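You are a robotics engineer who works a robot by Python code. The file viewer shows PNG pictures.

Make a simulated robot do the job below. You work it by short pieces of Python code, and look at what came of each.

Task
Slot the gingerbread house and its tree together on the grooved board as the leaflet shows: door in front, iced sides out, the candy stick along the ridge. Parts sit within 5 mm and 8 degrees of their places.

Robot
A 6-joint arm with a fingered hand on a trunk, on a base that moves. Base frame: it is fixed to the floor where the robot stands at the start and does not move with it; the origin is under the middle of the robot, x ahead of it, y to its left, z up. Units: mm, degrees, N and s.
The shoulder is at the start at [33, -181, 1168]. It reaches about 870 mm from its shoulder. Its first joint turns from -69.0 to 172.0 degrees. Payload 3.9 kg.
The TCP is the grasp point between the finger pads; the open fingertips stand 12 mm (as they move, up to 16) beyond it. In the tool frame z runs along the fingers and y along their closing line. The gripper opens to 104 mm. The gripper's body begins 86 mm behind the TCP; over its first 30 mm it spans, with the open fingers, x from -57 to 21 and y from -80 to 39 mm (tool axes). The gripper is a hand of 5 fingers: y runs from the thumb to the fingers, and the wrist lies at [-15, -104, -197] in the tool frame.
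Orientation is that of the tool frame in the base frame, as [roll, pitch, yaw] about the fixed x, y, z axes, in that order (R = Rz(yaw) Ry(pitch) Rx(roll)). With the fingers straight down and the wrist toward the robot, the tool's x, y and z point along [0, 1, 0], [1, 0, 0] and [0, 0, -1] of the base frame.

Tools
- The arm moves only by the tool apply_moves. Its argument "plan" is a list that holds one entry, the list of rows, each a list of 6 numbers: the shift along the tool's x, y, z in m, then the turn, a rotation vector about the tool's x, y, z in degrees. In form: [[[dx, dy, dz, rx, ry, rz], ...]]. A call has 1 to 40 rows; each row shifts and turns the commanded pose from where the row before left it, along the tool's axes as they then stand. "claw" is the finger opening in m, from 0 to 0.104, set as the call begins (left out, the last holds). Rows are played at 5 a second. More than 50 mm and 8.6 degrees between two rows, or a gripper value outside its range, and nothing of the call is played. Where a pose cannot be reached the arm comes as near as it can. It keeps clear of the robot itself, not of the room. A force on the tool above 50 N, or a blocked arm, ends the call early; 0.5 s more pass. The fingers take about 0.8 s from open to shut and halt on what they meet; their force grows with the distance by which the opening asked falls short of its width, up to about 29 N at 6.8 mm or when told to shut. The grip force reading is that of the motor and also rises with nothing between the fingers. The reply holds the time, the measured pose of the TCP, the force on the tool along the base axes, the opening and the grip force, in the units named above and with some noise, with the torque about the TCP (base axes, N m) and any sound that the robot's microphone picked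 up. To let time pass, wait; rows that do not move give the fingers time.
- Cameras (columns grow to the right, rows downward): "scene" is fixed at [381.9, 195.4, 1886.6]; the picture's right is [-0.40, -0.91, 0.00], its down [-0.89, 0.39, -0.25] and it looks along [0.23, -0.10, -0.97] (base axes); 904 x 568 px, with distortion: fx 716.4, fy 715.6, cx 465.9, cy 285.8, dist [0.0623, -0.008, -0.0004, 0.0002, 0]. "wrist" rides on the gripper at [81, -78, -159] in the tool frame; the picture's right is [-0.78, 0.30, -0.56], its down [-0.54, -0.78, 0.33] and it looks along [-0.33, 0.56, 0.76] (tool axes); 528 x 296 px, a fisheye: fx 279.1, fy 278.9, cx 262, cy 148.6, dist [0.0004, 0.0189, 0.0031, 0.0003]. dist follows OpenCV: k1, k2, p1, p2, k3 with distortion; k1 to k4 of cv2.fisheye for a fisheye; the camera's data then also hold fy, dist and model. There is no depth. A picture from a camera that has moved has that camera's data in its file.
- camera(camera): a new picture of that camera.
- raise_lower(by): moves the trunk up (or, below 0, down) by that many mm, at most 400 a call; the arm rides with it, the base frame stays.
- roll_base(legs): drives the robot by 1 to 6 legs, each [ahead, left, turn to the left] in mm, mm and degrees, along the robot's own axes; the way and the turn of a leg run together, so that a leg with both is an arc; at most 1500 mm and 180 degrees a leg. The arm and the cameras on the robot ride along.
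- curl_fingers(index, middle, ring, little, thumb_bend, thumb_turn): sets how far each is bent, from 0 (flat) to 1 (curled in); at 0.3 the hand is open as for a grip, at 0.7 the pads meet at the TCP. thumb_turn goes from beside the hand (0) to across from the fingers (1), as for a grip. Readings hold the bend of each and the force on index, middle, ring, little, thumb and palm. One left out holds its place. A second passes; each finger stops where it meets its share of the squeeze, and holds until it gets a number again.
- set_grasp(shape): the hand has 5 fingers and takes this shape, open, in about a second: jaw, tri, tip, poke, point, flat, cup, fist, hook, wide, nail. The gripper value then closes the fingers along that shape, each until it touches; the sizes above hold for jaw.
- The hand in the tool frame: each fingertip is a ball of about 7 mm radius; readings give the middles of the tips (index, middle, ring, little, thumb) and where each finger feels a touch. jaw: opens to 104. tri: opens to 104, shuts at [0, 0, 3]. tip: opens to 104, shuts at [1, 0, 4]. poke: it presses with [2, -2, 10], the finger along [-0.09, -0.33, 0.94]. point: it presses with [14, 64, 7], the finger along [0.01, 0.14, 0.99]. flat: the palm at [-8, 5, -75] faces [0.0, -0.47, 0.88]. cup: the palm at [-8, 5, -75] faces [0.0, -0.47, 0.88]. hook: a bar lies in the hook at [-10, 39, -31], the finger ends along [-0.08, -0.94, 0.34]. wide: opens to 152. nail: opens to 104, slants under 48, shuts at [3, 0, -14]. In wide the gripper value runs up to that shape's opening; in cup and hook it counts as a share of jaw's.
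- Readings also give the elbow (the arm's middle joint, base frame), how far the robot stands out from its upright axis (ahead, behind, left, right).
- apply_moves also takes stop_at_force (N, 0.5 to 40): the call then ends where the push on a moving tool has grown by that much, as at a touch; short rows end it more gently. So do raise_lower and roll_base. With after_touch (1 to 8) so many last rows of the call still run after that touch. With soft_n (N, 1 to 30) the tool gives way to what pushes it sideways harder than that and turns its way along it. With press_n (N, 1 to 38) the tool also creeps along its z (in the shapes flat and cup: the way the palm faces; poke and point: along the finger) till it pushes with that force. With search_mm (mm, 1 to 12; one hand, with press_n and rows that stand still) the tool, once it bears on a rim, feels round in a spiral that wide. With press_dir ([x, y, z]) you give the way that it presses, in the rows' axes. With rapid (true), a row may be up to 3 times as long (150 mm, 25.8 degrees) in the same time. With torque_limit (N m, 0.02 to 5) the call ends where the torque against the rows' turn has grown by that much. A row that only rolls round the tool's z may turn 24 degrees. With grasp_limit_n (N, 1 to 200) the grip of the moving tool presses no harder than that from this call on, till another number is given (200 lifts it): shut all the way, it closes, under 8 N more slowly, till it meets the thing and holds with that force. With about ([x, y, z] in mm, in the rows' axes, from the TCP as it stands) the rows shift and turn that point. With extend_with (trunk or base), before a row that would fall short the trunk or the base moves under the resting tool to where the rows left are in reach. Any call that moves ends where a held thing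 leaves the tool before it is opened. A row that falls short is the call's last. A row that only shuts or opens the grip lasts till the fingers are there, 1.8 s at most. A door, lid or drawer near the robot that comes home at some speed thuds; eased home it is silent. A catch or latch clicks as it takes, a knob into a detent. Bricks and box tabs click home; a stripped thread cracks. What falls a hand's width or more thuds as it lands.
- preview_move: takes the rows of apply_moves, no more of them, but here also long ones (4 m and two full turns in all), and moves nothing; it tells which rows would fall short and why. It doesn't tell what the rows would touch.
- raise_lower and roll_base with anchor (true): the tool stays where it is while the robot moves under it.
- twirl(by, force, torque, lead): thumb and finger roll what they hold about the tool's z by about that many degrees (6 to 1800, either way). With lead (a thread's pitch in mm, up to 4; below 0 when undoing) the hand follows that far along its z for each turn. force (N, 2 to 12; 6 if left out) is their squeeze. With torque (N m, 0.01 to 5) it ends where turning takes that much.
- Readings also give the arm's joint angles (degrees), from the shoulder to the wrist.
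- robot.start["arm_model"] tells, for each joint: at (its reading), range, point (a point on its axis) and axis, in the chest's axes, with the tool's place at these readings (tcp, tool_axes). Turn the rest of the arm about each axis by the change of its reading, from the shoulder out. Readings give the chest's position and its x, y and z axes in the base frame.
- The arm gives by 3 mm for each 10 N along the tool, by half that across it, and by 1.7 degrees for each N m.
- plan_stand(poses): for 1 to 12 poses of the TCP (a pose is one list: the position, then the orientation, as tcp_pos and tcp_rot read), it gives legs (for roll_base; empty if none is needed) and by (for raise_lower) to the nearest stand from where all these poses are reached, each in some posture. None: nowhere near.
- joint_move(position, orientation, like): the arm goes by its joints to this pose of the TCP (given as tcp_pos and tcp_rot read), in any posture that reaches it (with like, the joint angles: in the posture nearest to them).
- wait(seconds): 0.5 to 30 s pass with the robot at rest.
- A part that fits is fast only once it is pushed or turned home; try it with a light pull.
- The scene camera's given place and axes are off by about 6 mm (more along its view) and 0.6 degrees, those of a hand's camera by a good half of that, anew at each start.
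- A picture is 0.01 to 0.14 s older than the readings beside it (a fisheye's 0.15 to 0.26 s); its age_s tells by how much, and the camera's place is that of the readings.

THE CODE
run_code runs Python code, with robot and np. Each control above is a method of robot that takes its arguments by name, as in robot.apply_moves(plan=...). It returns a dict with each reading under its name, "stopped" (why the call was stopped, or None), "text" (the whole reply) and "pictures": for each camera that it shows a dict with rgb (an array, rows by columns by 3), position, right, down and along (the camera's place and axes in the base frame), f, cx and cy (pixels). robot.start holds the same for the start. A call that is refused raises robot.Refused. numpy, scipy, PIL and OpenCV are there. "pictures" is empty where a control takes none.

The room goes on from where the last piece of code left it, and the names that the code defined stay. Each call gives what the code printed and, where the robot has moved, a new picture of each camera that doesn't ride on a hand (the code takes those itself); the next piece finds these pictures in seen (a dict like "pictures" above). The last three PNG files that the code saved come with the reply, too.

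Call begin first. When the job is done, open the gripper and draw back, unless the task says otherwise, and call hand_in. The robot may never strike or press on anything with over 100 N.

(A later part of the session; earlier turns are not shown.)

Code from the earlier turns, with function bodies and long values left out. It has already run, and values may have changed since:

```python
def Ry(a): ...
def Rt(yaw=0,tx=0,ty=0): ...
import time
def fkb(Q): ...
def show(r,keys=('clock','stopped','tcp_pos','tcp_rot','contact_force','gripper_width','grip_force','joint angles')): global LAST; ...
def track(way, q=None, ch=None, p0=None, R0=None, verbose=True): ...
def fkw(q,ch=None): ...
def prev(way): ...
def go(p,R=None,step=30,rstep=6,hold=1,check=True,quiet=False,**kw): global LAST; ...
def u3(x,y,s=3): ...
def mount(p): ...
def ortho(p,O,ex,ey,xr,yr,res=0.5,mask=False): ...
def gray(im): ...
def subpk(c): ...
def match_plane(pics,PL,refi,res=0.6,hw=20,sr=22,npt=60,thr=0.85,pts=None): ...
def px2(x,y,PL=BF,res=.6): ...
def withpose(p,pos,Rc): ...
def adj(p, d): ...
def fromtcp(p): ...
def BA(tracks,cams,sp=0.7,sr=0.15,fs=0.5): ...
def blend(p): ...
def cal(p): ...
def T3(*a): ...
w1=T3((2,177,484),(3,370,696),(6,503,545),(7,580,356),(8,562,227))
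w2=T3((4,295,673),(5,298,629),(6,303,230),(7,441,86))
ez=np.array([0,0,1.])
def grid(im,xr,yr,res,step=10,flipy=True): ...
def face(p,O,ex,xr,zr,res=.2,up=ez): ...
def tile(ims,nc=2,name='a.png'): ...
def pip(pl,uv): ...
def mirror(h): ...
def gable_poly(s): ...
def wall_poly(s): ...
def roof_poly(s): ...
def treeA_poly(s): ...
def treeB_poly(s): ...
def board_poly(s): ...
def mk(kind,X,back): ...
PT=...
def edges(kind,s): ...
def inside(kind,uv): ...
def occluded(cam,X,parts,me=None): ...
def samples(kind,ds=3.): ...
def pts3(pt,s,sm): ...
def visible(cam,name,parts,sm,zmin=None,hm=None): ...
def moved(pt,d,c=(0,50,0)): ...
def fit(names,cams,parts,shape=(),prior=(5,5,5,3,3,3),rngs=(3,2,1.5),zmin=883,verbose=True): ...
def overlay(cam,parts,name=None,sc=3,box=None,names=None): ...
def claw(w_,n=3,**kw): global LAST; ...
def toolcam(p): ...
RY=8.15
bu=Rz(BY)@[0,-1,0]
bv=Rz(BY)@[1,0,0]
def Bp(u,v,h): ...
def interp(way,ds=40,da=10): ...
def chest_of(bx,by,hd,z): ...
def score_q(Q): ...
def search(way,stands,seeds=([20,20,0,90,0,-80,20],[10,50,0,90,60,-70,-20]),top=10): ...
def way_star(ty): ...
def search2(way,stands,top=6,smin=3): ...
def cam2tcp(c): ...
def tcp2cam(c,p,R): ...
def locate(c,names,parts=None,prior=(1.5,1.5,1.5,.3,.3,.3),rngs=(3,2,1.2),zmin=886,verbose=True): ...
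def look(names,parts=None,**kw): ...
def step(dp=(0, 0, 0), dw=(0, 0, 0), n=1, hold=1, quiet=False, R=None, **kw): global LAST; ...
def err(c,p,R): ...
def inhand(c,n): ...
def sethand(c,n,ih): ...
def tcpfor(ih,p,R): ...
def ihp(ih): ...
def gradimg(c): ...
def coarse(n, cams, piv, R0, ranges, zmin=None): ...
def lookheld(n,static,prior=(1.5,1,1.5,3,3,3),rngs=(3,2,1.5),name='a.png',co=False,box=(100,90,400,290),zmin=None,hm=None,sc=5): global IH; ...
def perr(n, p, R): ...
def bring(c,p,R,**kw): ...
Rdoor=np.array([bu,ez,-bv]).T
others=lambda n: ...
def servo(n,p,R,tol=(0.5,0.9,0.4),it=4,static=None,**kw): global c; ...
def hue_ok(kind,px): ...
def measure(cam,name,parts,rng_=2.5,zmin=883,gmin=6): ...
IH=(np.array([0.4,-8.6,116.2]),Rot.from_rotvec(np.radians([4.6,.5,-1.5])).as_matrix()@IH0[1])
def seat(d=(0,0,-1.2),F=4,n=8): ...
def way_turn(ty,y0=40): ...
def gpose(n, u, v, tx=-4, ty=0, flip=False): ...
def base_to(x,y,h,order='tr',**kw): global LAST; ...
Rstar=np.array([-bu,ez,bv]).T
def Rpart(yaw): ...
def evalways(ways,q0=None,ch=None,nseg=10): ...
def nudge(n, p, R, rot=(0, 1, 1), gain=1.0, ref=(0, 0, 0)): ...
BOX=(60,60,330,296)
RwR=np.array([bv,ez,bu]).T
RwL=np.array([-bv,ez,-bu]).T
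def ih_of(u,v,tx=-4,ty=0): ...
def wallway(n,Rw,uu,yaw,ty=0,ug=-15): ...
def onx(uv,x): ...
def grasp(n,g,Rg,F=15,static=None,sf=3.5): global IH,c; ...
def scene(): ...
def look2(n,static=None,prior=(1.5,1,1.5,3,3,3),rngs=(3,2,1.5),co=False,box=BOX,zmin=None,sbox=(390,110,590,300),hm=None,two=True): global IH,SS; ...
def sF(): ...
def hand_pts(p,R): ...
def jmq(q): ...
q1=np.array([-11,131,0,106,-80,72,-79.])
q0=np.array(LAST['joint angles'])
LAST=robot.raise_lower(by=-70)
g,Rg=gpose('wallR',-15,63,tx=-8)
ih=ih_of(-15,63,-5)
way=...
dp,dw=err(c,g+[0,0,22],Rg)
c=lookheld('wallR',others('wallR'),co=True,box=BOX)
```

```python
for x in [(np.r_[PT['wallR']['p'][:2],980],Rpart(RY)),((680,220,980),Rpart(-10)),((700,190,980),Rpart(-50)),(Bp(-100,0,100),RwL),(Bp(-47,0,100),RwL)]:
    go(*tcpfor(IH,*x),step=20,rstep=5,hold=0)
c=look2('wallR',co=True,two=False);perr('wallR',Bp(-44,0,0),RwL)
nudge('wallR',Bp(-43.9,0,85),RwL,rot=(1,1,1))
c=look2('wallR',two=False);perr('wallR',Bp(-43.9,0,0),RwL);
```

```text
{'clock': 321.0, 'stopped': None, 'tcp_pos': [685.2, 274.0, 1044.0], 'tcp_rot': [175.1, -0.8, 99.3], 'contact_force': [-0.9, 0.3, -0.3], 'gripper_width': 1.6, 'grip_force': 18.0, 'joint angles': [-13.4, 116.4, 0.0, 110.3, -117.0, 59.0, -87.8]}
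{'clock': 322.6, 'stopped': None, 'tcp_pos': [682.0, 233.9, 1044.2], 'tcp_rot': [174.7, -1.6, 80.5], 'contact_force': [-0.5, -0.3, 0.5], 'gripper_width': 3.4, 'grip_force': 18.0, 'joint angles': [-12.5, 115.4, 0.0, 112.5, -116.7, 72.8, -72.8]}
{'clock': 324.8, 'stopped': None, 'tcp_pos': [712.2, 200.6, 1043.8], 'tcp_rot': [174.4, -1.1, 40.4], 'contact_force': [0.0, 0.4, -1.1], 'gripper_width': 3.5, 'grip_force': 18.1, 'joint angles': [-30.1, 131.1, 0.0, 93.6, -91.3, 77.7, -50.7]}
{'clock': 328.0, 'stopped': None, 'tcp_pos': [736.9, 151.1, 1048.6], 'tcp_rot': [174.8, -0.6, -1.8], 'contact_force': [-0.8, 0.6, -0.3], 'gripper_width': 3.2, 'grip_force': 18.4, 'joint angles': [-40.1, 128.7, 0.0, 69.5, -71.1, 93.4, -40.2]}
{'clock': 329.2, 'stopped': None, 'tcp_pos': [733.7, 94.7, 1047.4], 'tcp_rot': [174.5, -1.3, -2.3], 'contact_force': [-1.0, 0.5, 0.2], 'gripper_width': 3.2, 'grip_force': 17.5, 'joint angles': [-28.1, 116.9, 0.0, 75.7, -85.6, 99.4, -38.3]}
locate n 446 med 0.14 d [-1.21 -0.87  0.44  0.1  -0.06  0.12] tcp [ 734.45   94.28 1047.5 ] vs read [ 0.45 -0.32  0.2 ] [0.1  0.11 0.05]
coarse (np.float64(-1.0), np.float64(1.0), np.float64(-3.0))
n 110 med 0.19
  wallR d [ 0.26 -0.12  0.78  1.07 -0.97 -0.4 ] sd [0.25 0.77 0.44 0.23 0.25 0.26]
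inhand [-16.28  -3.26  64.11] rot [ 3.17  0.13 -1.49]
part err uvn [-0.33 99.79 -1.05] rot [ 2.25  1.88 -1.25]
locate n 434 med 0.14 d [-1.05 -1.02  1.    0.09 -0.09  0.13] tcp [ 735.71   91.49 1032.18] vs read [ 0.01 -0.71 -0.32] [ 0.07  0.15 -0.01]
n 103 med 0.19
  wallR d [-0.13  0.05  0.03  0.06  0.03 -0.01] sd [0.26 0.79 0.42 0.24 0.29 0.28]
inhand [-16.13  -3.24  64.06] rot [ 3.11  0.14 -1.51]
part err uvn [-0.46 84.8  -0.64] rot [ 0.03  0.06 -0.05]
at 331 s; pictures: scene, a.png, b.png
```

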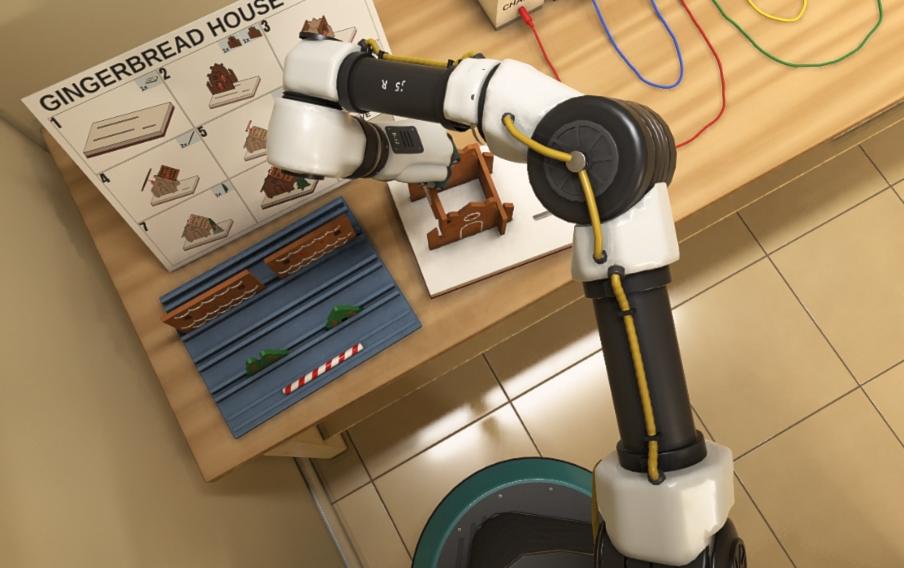

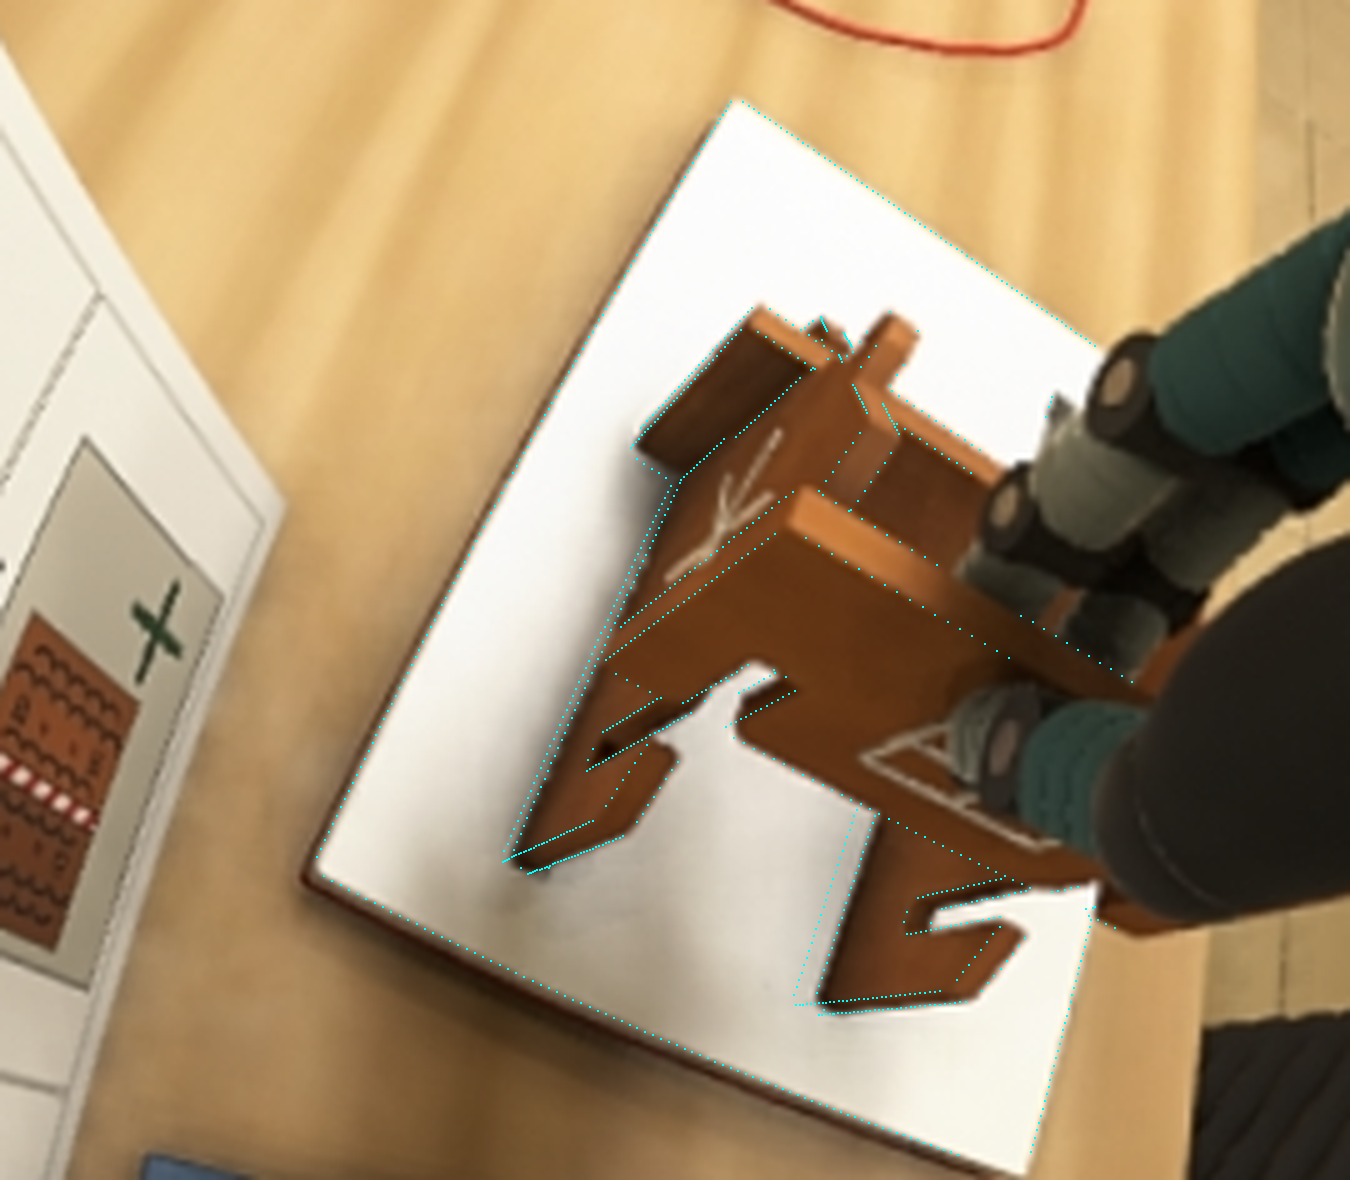

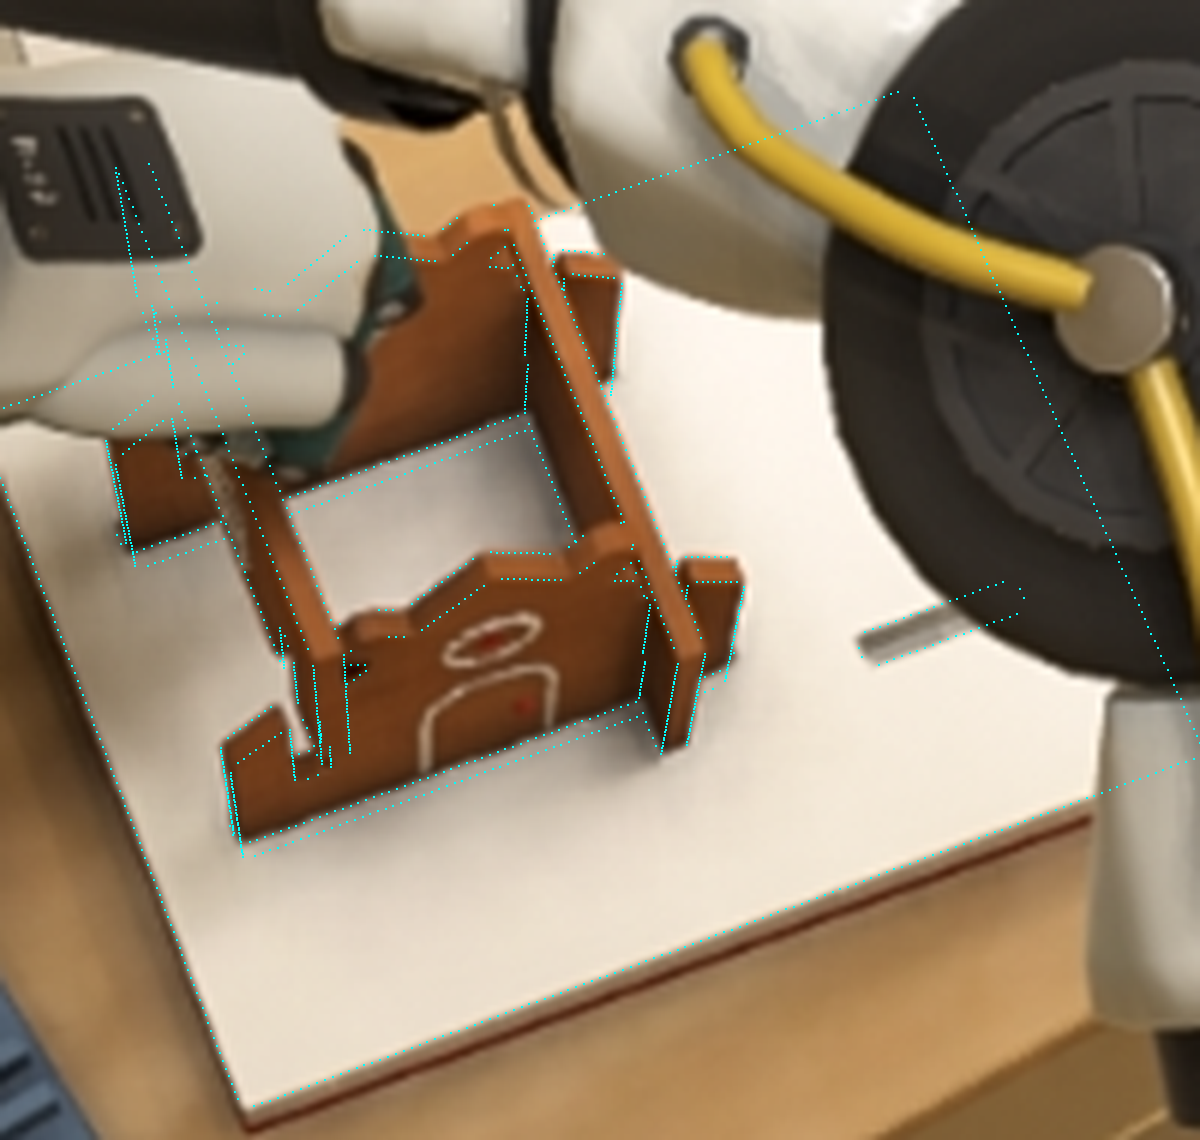

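```python
RwL2=RwL@Ry(-0.8);pL=lambda h:Bp(-44.0,0,h)
nudge('wallR',pL(50),RwL2,rot=(1,1,1));sF()
c=look2('wallR');e,a=perr('wallR',pL(0),RwL2)
nudge('wallR',pL(46)+bu*0.2,RwL2,rot=(0,1,1),ref=(0,33,0),gain=.7)
hit=seat((0,0,-3),F=2,n=4)
c=look2('wallR');e,a=perr('wallR',pL(0),RwL2)
```

```text
z [737.4, 92.6, 997.0] F [0.32, -0.15, -0.63] M [-0.02, 0.0, 0.01] [8.8, 8.2, 0.0, 0.2, 16.9, 0.1]  []
locate n 357 med 0.15 d [2.02 0.13 1.31 0.04 0.16 0.03] tcp [735.17  91.84 997.37] vs read [-2.23 -0.86  0.17] [ 0.09 -0.17 -0.01]
n 189 med 0.25
  wallR d [-0.13  0.69  0.3   0.54  0.04  0.09] sd [0.22 0.59 0.21 0.14 0.23 0.23]
inhand [-16.08  -3.03  63.38] rot [ 2.57  0.06 -1.56]
part err uvn [-0.19 50.61 -0.3 ] rot [ 0.53  0.01 -0.17]
  z [736.6, 92.8, 991.0] F [-0.25, 0.01, -0.28] M [-0.01, -0.07, 0.03] [8.7, 8.2, 0.0, 0.0, 16.8, 0.0]  []
  z [735.0, 92.3, 987.5] F [-0.1, 0.36, -0.61] M [0.02, 0.03, 0.01] [8.8, 8.1, 0.1, 0.0, 16.9, 0.0]  []
  z [735.7, 92.4, 983.9] F [-0.03, -0.25, -0.51] M [-0.01, -0.01, 0.02] [8.8, 8.2, 0.1, 0.0, 16.8, 0.0]  []
  z [736.7, 92.4, 981.1] F [0.31, -0.5, -0.35] M [-0.02, 0.01, 0.03] [8.6, 8.3, 0.0, 0.0, 16.7, 0.0]  []
locate n 330 med 0.16 d [ 0.09 -0.32  1.02  0.27  0.07  0.12] tcp [735.81  92.62 980.82] vs read [-0.99  0.12 -0.38] [ 0.25  0.09 -0.1 ]
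n 188 med 0.16
  wallR d [ 0.07 -0.06 -0.24  1.24  0.17 -0.1 ] sd [0.21 0.56 0.2  0.13 0.21 0.23]
inhand [-16.03  -1.71  63.49] rot [ 1.32  0.18 -1.72]
part err uvn [-0.51 34.09 -0.61] rot [1.63 0.08 0.  ]
at 340 s; pictures: scene, a.png, b.png
```

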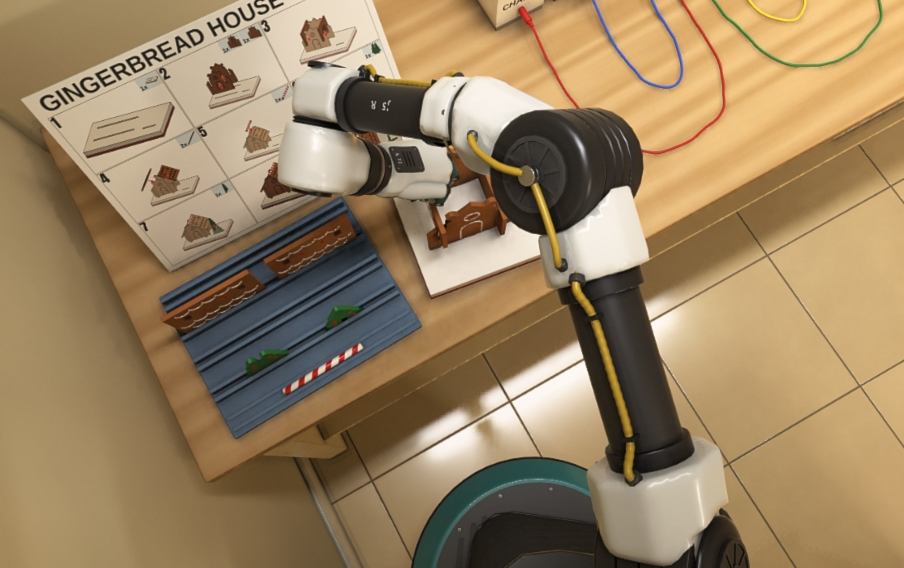

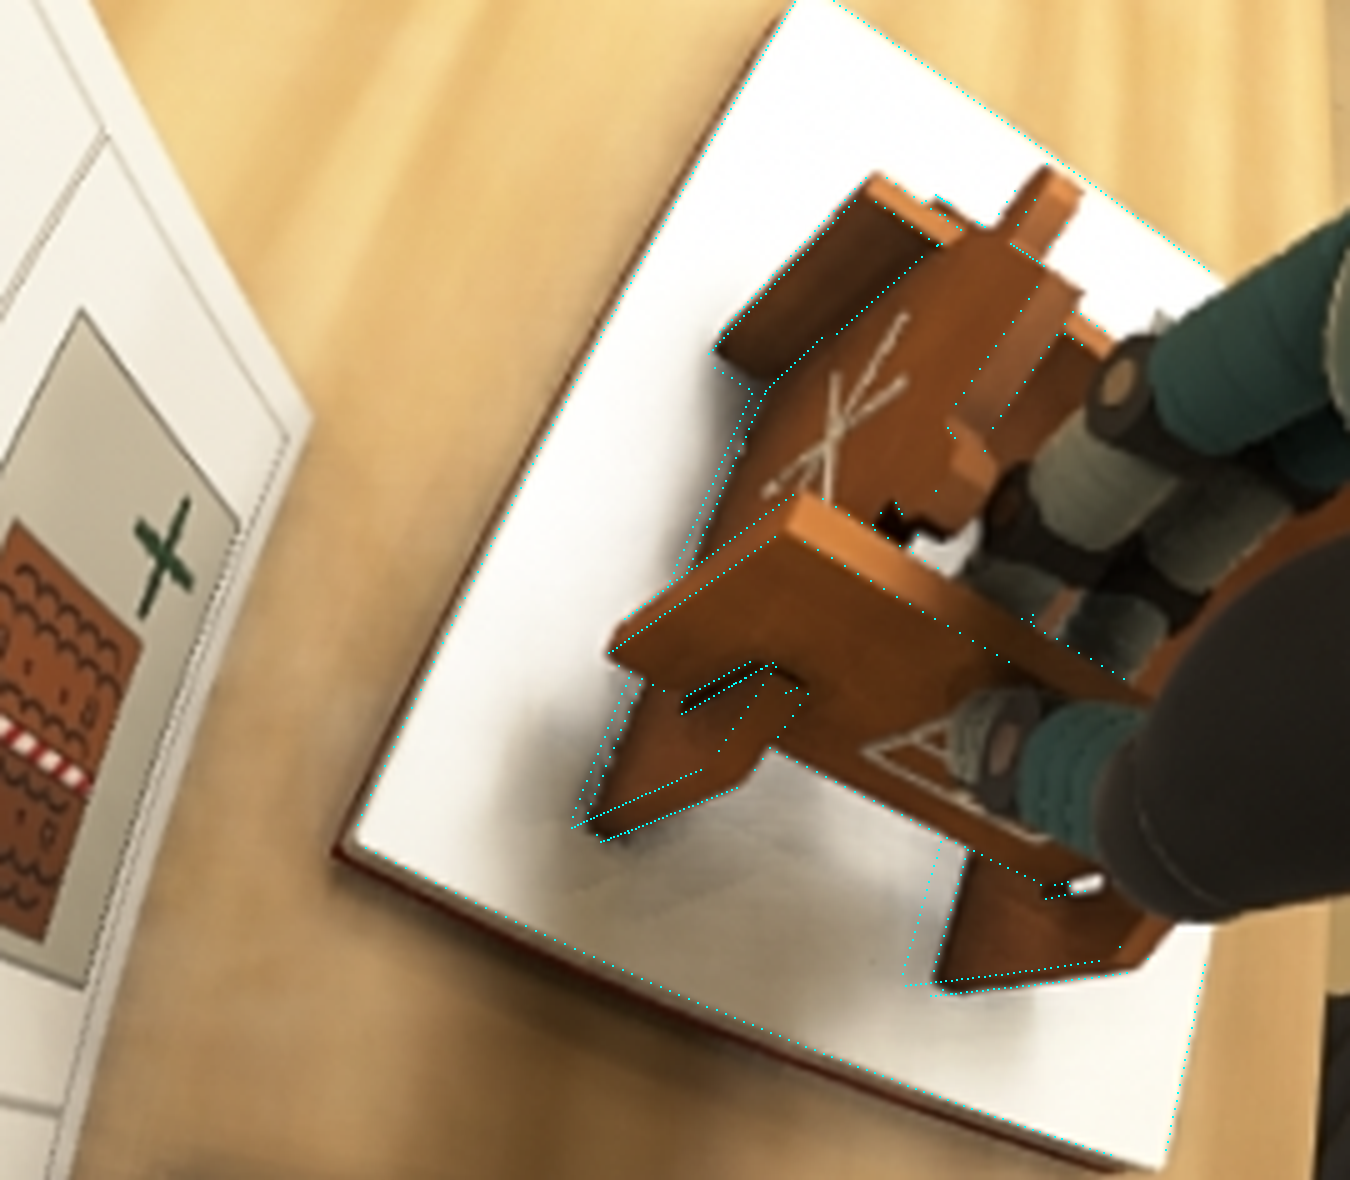

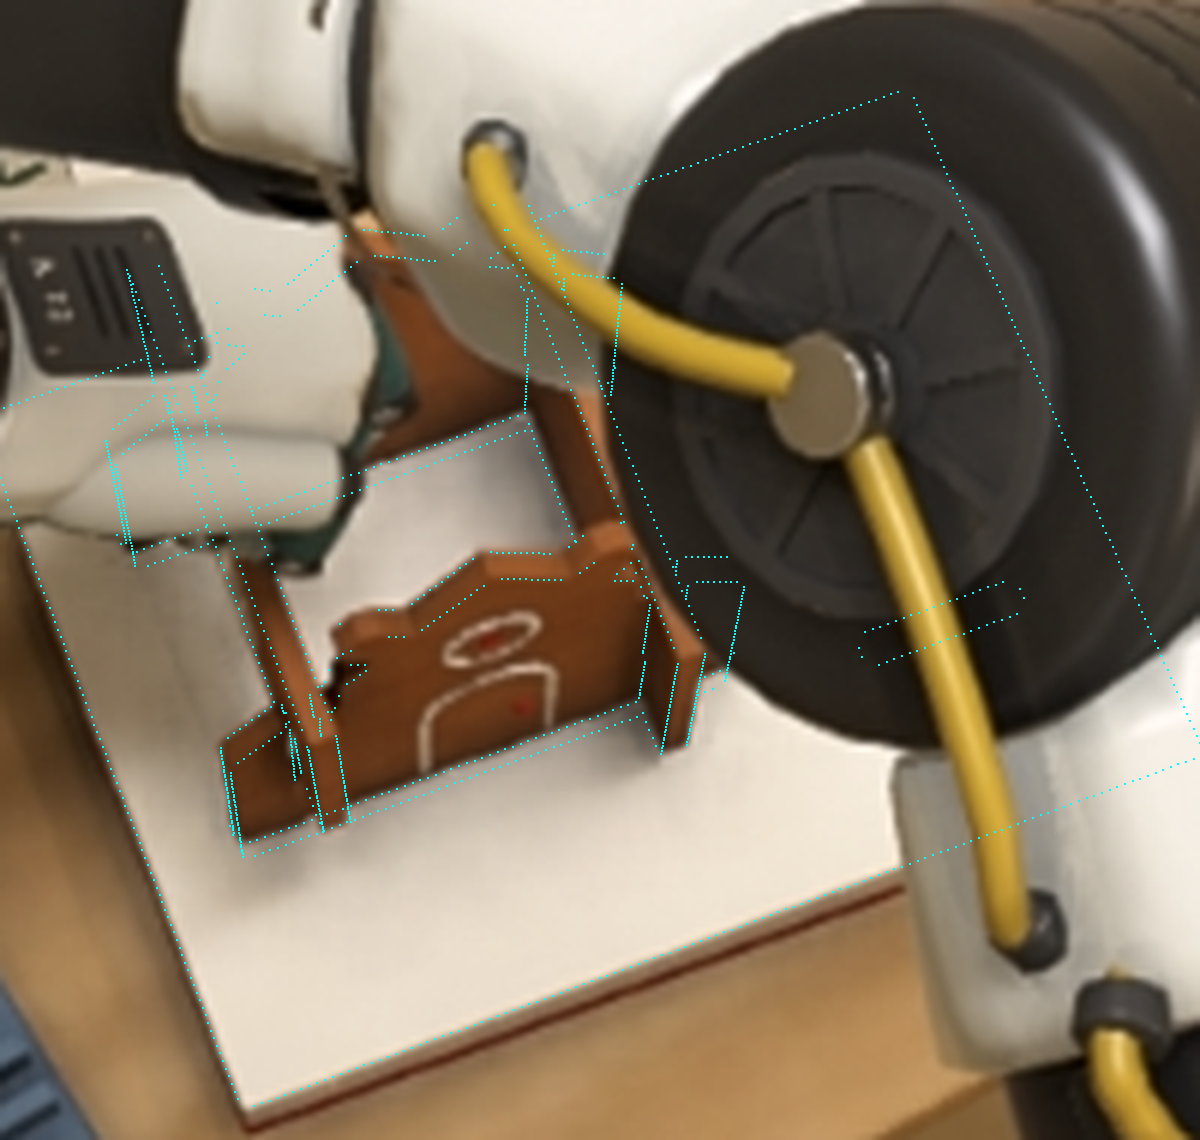

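```python
step(bu*0.8-bv*0.4,quiet=True)
hit=seat((0,0,-3),F=2.5,n=14)
c=look2('wallR',static=['board','door','star','wallL'],zmin=885);e,a=perr('wallR',pL(0),RwL)
```

```text
z [733.5, 92.4, 978.2] F [0.14, -0.29, -0.72] M [0.01, 0.0, 0.01] [8.2, 8.4, 0.0, 0.1, 16.7, 0.1]  []
  z [734.4, 91.4, 974.6] F [0.16, 0.22, -0.35] M [0.04, 0.0, 0.02] [8.1, 8.6, 0.0, 0.0, 16.7, 0.0]  []
  z [734.5, 93.5, 971.5] F [0.05, -0.11, -0.61] M [-0.01, 0.0, 0.03] [8.2, 8.5, 0.0, 0.1, 16.7, 0.1]  []
  z [736.4, 92.8, 968.7] F [0.12, -0.08, -0.35] M [-0.03, -0.01, 0.0] [8.2, 8.6, 0.0, 0.0, 16.6, 0.0]  []
  z [735.0, 91.6, 965.4] F [-0.17, 0.02, -0.67] M [-0.03, 0.03, -0.01] [8.2, 8.6, 0.0, 0.1, 16.7, 0.1]  []
  z [735.8, 93.7, 963.1] F [0.03, -0.44, -0.1] M [-0.03, 0.01, 0.03] [8.0, 9.1, 0.0, 0.0, 16.5, 0.0]  []
  z [735.3, 92.9, 960.5] F [-0.2, -0.21, -0.16] M [0.02, 0.02, -0.06] [8.2, 8.7, 0.0, 0.1, 16.7, 0.0]  []
  z [734.6, 92.4, 957.0] F [-0.09, 0.28, -0.39] M [-0.01, -0.01, 0.0] [8.2, 8.6, 0.0, 0.0, 16.8, 0.0]  []
  z [734.9, 93.0, 953.9] F [-0.05, 0.35, -0.6] M [0.0, -0.02, -0.05] [8.2, 8.6, 0.0, 0.1, 16.8, 0.1]  []
  z [734.2, 90.8, 950.6] F [0.14, 0.08, -0.06] M [0.04, -0.03, 0.02] [8.2, 8.6, 0.0, 0.1, 16.8, 0.0]  []
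  z [736.1, 92.5, 947.5] F [-0.45, -0.27, -0.63] M [0.01, 0.01, 0.05] [8.2, 8.7, 0.1, 0.1, 16.7, 0.0]  []
  z [735.0, 91.9, 945.1] F [-0.12, 0.08, 0.4] M [0.02, 0.02, 0.04] [8.1, 8.7, 0.1, 0.0, 17.0, 0.0]  []
  z [735.0, 92.5, 944.6] F [1.51, -0.65, 8.17] M [-0.03, 0.0, -0.03] [8.9, 10.3, 0.1, 0.0, 18.6, 0.0]  []
locate n 308 med 0.15 d [-0.   -1.6   0.38  0.24 -0.    0.15] tcp [735.65  92.   945.13] vs read [ 0.65 -0.5   0.53] [ 0.23  0.08 -0.07]
n 136 med 0.12
  wallR d [ 0.33  0.    0.24 -1.77 -0.66  0.25] sd [0.24 0.66 0.22 0.31 0.27 0.28]
inhand [-16.62  -3.47  63.43] rot [ 3.09 -0.11 -1.06]
part err uvn [ 0.03 -1.65  0.5 ] rot [-0.11 -1.35  0.14]
at 355 s; pictures: scene, a.png, b.png
```

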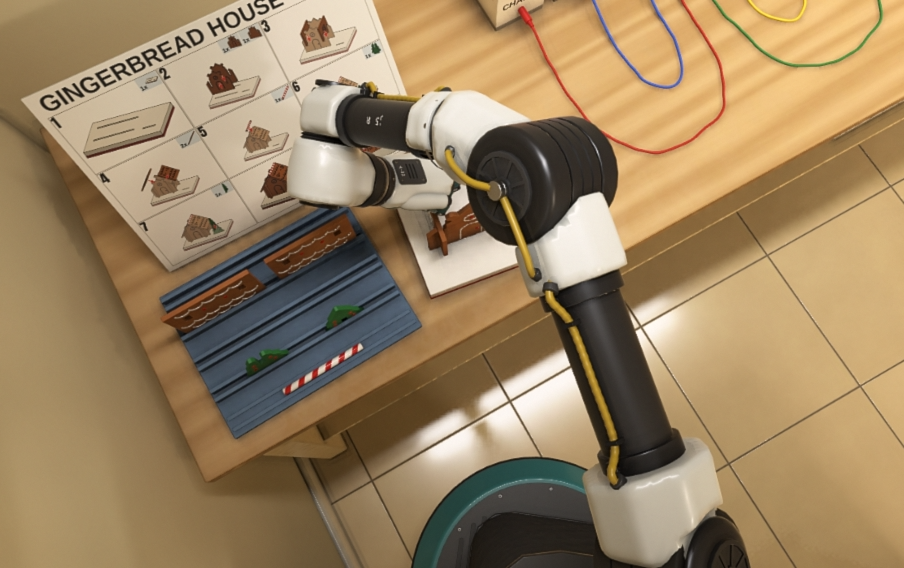

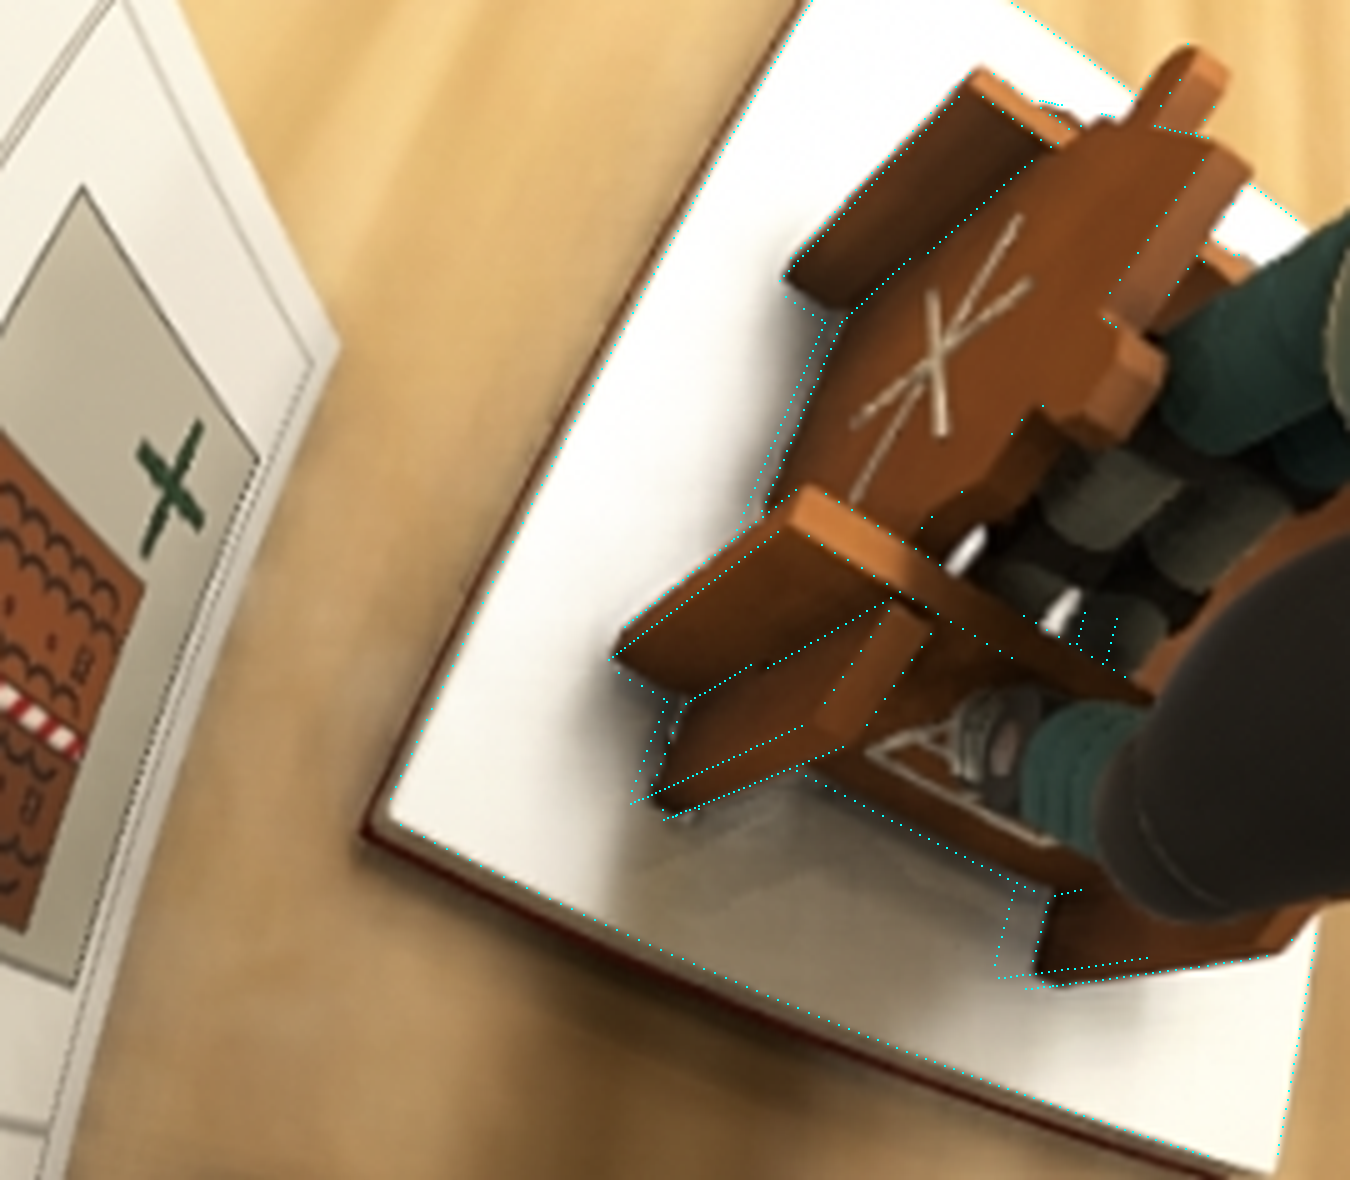

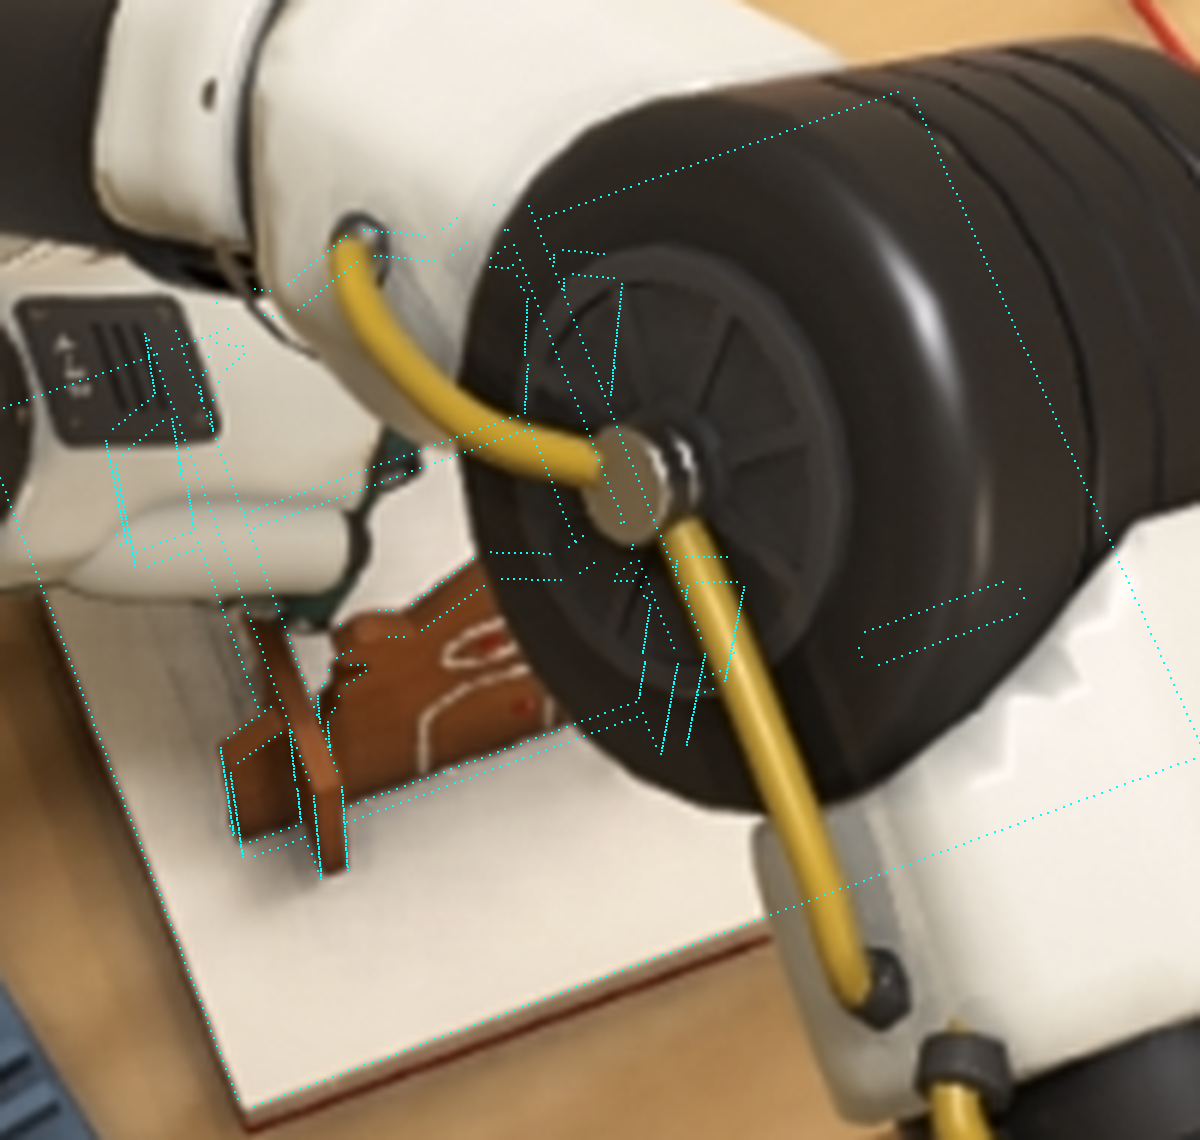

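```python
step(ez*3,hold=2,quiet=True);sF()
claw(16,n=4)
r=step((0,0,70),n=10,stop_at_force=3);sF()
step((0,0,30),n=3,quiet=True)
RK=['board','roofR','roofL','treeA','treeB']
V1=look(RK)
go((690,130,1060),Rt(-50,-4));V2=look(RK)
fit(['door','star','wallL','wallR'],[V1,V2],PT,prior=(.5,.3,.5,1,.5,.3),zmin=886)
perr('door',Bp(0,-40,0),Rdoor);perr('star',Bp(0,40,0),Rstar);perr('wallL',Bp(44,0,0),RwR);perr('wallR',Bp(-44,0,0),RwL)
s2=2**-.5
RrR=np.array([bv,(-bu+ez)*s2,(bu+ez)*s2]).T;RrL=np.array([-bv,(bu+ez)*s2,(-bu+ez)*s2]).T
APX=Bp(0,0,120.7)
def roofp(R,lift=0,stop=0.5): return APX-R[:,1]*(99+stop)+R[:,2]*(3.3+lift)
ih1=ih_of(-12,89,-4)
w1=[tcpfor(ih1,*x) for x in [(roofp(RrR,0),RrR),(roofp(RrR,30),RrR),(roofp(RrR,30)+ez*40,RrR)]]
ih2=ih_of(54,69,-4,90)
w2=[tcpfor(ih2,*x) for x in [(roofp(RrL,0),RrL),(roofp(RrL,30),RrL),(roofp(RrL,30)+ez*40,RrL)]]
print(w2[0][0],w2[0][1])
ST7=[(bx,by,hd,z) for bx in (-80,0,80,160) for by in (-100,0,100,180) for hd in (0,20,40,60,80) for z in (1180,1250,1325)]
print('roof1');o=search2(w1,ST7,top=8)
print('roof2');o=search2(w2,ST7,top=8)
```

```text
z [734.9, 92.5, 945.1] F [1.27, -0.07, 2.86] M [-0.01, 0.02, 0.01] [8.6, 9.7, 0.0, 0.1, 17.9, 0.0]  []
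w 14.8 F 0.1 [0.0, 0.0, 0.0, 0.1, 0.0, 0.0] [[9.2, 14.7, 4.1], [-8.7, 15.6, 4.5], [-24.4, -6.9, -56.3], [-36.2, -8.6, -62.2], [-0.2, -15.8, 3.2]] [-0.1, -0.6, 0.6] None
{'stopped': None, 'tcp_pos': [734.5, 94.3, 1015.7], 'tcp_rot': [176.8, 0.0, -5.0], 'contact_force': [-0.3, 0.2, 1.7], 'mean force': None, 'gripper_width': 14.8, 'grip_force': 0.1}
  z [734.5, 94.3, 1015.7] F [-0.3, 0.2, 1.7] M [-0.03, 0.01, 0.02] [0.1, 0.1, 0.0, 0.0, 0.0, 0.0]  []
locate n 174 med 0.07 d [-0.67 -0.08  0.68  0.07  0.02 -0.01] tcp [ 734.36   92.97 1044.24] vs read [ 0.36  0.67 -0.46] [ 0.1  -0.03 -0.1 ]
Traceback (most recent call last):
  File "code78", line 8, in <module>
    go((690,130,1060),Rt(-50,-4));V2=look(RK)
    ~~^^^^^^^^^^^^^^^^^^^^^^^^^^^
  File "code18", line 8, in go
    if m<0 or e>3: raise RuntimeError('path: margin %.0f err %.1f q %s'%(m,e,q.round()))
                   ^^^^^^^^^^^^^^^^^^^^^^^^^^^^^^^^^^^^^^^^^^^^^^^^^^^^^^^^^^^^^^^^^^^^^
RuntimeError: path: margin -9 err 12.2 q [  14.   83.    0.  106. -132.  124.  -70.]
at 363 s; pictures: scene
```

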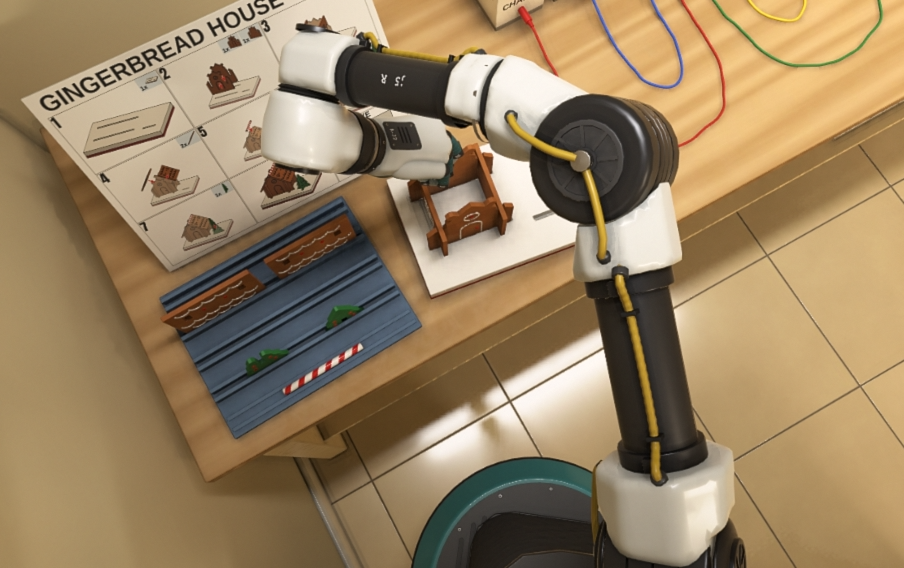

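```python
s2=2**-.5
RrR=np.array([bv,(-bu+ez)*s2,(bu+ez)*s2]).T;RrL=np.array([-bv,(bu+ez)*s2,(-bu+ez)*s2]).T
APX=Bp(0,0,120.7)
def roofp(R,lift=0,stop=0.5): return APX-R[:,1]*(99+stop)+R[:,2]*(3.3+lift)
ih1=ih_of(-12,89,-4)
w1=[tcpfor(ih1,*x) for x in [(roofp(RrR,0),RrR),(roofp(RrR,30),RrR),(roofp(RrR,30)+ez*40,RrR)]]
ih2=ih_of(54,69,-4,90)
w2=[tcpfor(ih2,*x) for x in [(roofp(RrL,0),RrL),(roofp(RrL,30),RrL),(roofp(RrL,30)+ez*40,RrL)]]
print(w2[0][0],w2[0][1])
ST7=[(bx,by,hd,z) for bx in (-80,0,80,160) for by in (-100,0,100,180) for hd in (0,20,40,60,80) for z in (1180,1250,1325)]
print('roof1');o1=search2(w1,ST7,top=10)
print('roof2');o2=search2(w2,ST7,top=10)
```

```text
[661.81  76.16 985.2 ] [[-0.03 -0.1   0.99]
 [-0.71 -0.7  -0.1 ]
 [ 0.71 -0.71 -0.05]]
roof1
(80, 0, 60, 1250) 28.4 [-33. 115.  77. -60.  65. 140.] [-17. 110.  78. -69.  79. 142.]
(80, 0, 60, 1180) 25.6 [-16. 113.  78. -66.  78. 142.] [ -4. 111.  78. -70.  89. 141.]
(0, 0, 60, 1180) 25.4 [-36. 122.  55. -46.  75. 123.] [-26. 121.  54. -52.  84. 122.]
(80, 180, 40, 1180) 23.9 [-25. 123.  77. -55.  70. 122.] [-16. 122.  75. -58.  80. 120.]
(80, 180, 40, 1250) 22.1 [-40. 125.  75. -50.  59. 120.] [-29. 121.  75. -56.  69. 120.]
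(160, 180, 40, 1250) 20.6 [-25. 114.  95. -71.  64. 139.] [ -7. 105.  95. -78.  82. 138.]
(160, 180, 40, 1325) 20.5 [-46. 121.  90. -63.  47. 136.] [-28. 111.  93. -73.  64. 137.]
(80, 0, 60, 1250) 17.4 [-28. 121. 100. 114. -59. -17.] [-11. 111. 102. 107. -77. -15.]
(160, 180, 40, 1325) 17.1 [-42. 126. 113. 101. -42. -15.] [-22. 110. 117.  96. -65. -18.]
(0, 0, 60, 1180) 16.9 [-32. 130.  75. 134. -67. -39.] [-22. 128.  75. 130. -76. -39.]
roof2
(-80, -100, 80, 1180) 24.7 [ -38.  118.   83. -115.   84.   78.] [ -29.  120.   82. -114.   89.   70.]
(-80, 100, 60, 1180) 22.7 [ -31.  116.   98. -129.   83.   77.] [ -22.  119.   99. -125.   86.   70.]
(-80, 100, 40, 1325) 22.2 [ 24.  21.  80. 142.  81.  14.] [ 28.  20.  86. 142.  87.   8.]
(-80, 0, 60, 1325) 22.1 [  19.   22.   66.  -42.  -85. -142.] [  24.   22.   71.  -42.  -91. -150.]
(-80, -100, 60, 1325) 21.8 [  37.   13.   42.  -53.  -80. -136.] [  41.   12.   47.  -53.  -86. -144.]
(-80, -100, 60, 1325) 20.4 [ 35.  22.  63. 137.  89.  26.] [ 39.  22.  68. 135.  95.  19.]
(-80, 100, 60, 1325) 20.3 [   2.   35.   82.  -28.  -87. -139.] [   6.   36.   88.  -26.  -95. -145.]
(-80, 180, 60, 1325) 20.0 [ -16.   49.   90.  -14.  -86. -127.] [ -16.   56.   99.   -6.  -95. -128.]
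(0, 100, 40, 1325) 19.3 [ 12.  18.  99. 139.  89.  13.] [ 17.  16. 105. 137.  96.   5.]
(0, -100, 80, 1180) 18.9 [ -36.  122.   97. -112.   91.   90.] [ -27.  123.   97. -110.   96.   82.]
at 363 s; pictures: none, as the robot has not moved
```

```python
sdB=([-35,125,0,100,-110,60,-60],[-30,120,0,80,-70,80,-20],[-30,118,0,95,-120,80,60])
ST8=[(bx,by,hd,z) for bx in (-80,-20,40,100,160) for by in (-100,-20,60,120,170) for hd in (30,42,54,66,78,90) for z in (1130,1190,1250,1310)]
pk=lambda n,ih,up=110:[tcpfor(ih,PT[n]['p']+ez*h,PT[n]['R']) for h in (0,up)]
wl1=[tcpfor(ih1,*x) for x in [(roofp(RrL,30)+ez*50,RrL),(roofp(RrL,30),RrL),(roofp(RrL,0),RrL)]]
t=time.time()
print('roof1 left, whole');a=search(pk('roofR',ih1,40)+[tcpfor(ih1,(760,230,990),Rpart(-45))]+wl1,ST8,sdB[:1],top=4)
print('roof1 left, place');a=search(wl1,ST8,sdB[:2],top=4)
ih2=ih_of(-54,69,-4,-90)
w2=[tcpfor(ih2,*x) for x in [(roofp(RrR,30)+ez*40,RrR),(roofp(RrR,30),RrR),(roofp(RrR,0),RrR)]]
print('roof2 right');o2=search2(w2,ST7,top=10)
print(time.time()-t)
```

```text
roof1 left, whole
(-80, 120, 66, 1130) 4.6 [ -20.  113.   64.  -89.   44. -131.] [ 13.  96.  26. -90.  99. -86.]
(-20, 170, 54, 1250) 1.2 [ -52.  134.   71.  -89.   22. -104.] [ -7.  90.  49. -80.  82. -75.]
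(-80, 170, 66, 1250) 0.1 [ -42.  111.   61.  -88.   28. -124.] [-10.  88.  19. -75.  85. -93.]
(-80, 120, 66, 1190) 0.0 [ -36.  116.   61.  -83.   34. -127.] [ 13.  90.  26. -93.  94. -85.]
roof1 left, place
(160, -20, 54, 1310) 30.4 [-26. 114.  97. -66.  58. -28.] [-35. 111.  96. -71.  49. -28.]
(40, 170, 42, 1250) 29.7 [-27. 116.  67. -51.  71. -68.] [-35. 112.  67. -51.  63. -71.]
(100, -20, 54, 1250) 29.6 [-21. 117.  85. -58.  66. -40.] [-26. 111.  86. -64.  60. -39.]
(100, 120, 42, 1250) 29.4 [-19. 115.  84. -59.  69. -52.] [-25. 109.  84. -64.  62. -53.]
roof2 right
(-80, 180, 20, 1180) 39.8 [  33.   50.   88. -119.   56.   41.] [  28.   45.   86. -123.   50.   39.]
(-80, 180, 20, 1180) 36.9 [  31.   38.  107.   41.  -67. -123.] [  27.   31.  104.   35.  -62. -127.]
(-80, 180, 20, 1250) 36.3 [  24.   33.  101.   38.  -59. -129.] [  22.   26.   96.   34.  -53. -134.]
(-80, 0, 40, 1250) 34.0 [  14.   37.  110.   17.  -60. -102.] [  14.   28.  103.   10.  -53. -107.]
(-80, 180, 20, 1250) 33.7 [  26.   45.   82. -119.   48.   34.] [  23.   39.   78. -121.   42.   29.]
(0, 180, 20, 1325) 33.2 [   3.   33.  111.   32.  -48. -123.] [   4.   24.  103.   29.  -44. -132.]
(-80, 0, 40, 1325) 32.2 [   9.   30.  100.   12.  -49. -106.] [  11.   22.   90.    7.  -40. -110.]
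(-80, 100, 40, 1325) 32.0 [-10.  55. 103.  16. -32. -84.] [ -3.  40.  95.  15. -31. -99.]
(-80, -100, 60, 1325) 30.7 [-11.  53. 103.  -2. -47. -61.] [ -4.  38.  92.  -9. -41. -71.]
(-80, 180, 20, 1325) 29.3 [  19.   28.   92.   38.  -50. -136.] [  19.   22.   85.   36.  -43. -143.]
7.805004358291626
at 363 s; pictures: none, as the robot has not moved
```

```python
ST9=[(bx,by,hd,z) for bx in (0,50,100,150,200) for by in (0,60,120,170) for hd in (54,62,70,78,86,94,102) for z in (1190,1250,1310)]
wp_=pk('roofL',ih1,110)
print('pick roofL');a=search(wp_,ST9,sdB[:1],top=6)
print('place');b=search(wl1,ST9,sdB[:2],top=3)
for s in sorted(a,key=lambda s:-min(a[s],b[s]))[:6]: print(s,a[s].round(),b[s].round())
```

```text
pick roofL
(0, 120, 78, 1190) 30.5 [ -27.  116.   76. -103.   50.  -98.] [ -11.  116.   75.  -99.   62. -111.]
(50, 120, 78, 1190) 28.3 [ -22.  115.   88. -110.   57.  -89.] [  -6.  116.   87. -104.   68. -102.]
(100, 120, 78, 1190) 28.0 [ -21.  118.   97. -112.   61.  -79.] [  -4.  118.   96. -104.   72.  -94.]
(100, 60, 86, 1250) 24.9 [ -37.  120.   87. -110.   53.  -72.] [ -13.  112.   90. -110.   71.  -89.]
(50, 60, 86, 1250) 24.5 [ -39.  117.   77. -106.   48.  -82.] [ -14.  111.   80. -109.   66.  -97.]
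(200, 0, 94, 1190) 24.2 [ -19.  116.   99. -111.   73.  -68.] [  -2.  117.   98. -105.   85.  -81.]
place
(50, 0, 54, 1250) 28.8 [-27. 118.  73. -52.  68. -51.] [-32. 113.  74. -55.  60. -51.]
(50, 0, 54, 1190) 28.2 [-16. 119.  72. -54.  76. -50.] [-17. 110.  76. -62.  71. -48.]
(100, 0, 54, 1310) 26.7 [-30. 114.  84. -60.  59. -41.] [-39. 111.  84. -60.  50. -43.]
(0, 0, 62, 1190) -13.0 0.0
(0, 120, 54, 1250) -13.0 7.0
(0, 120, 78, 1190) 31.0 -99.0
(50, 120, 78, 1190) 28.0 -99.0
(100, 120, 78, 1190) 28.0 -99.0
(100, 60, 86, 1250) 25.0 -99.0
at 363 s; pictures: none, as the robot has not moved
```

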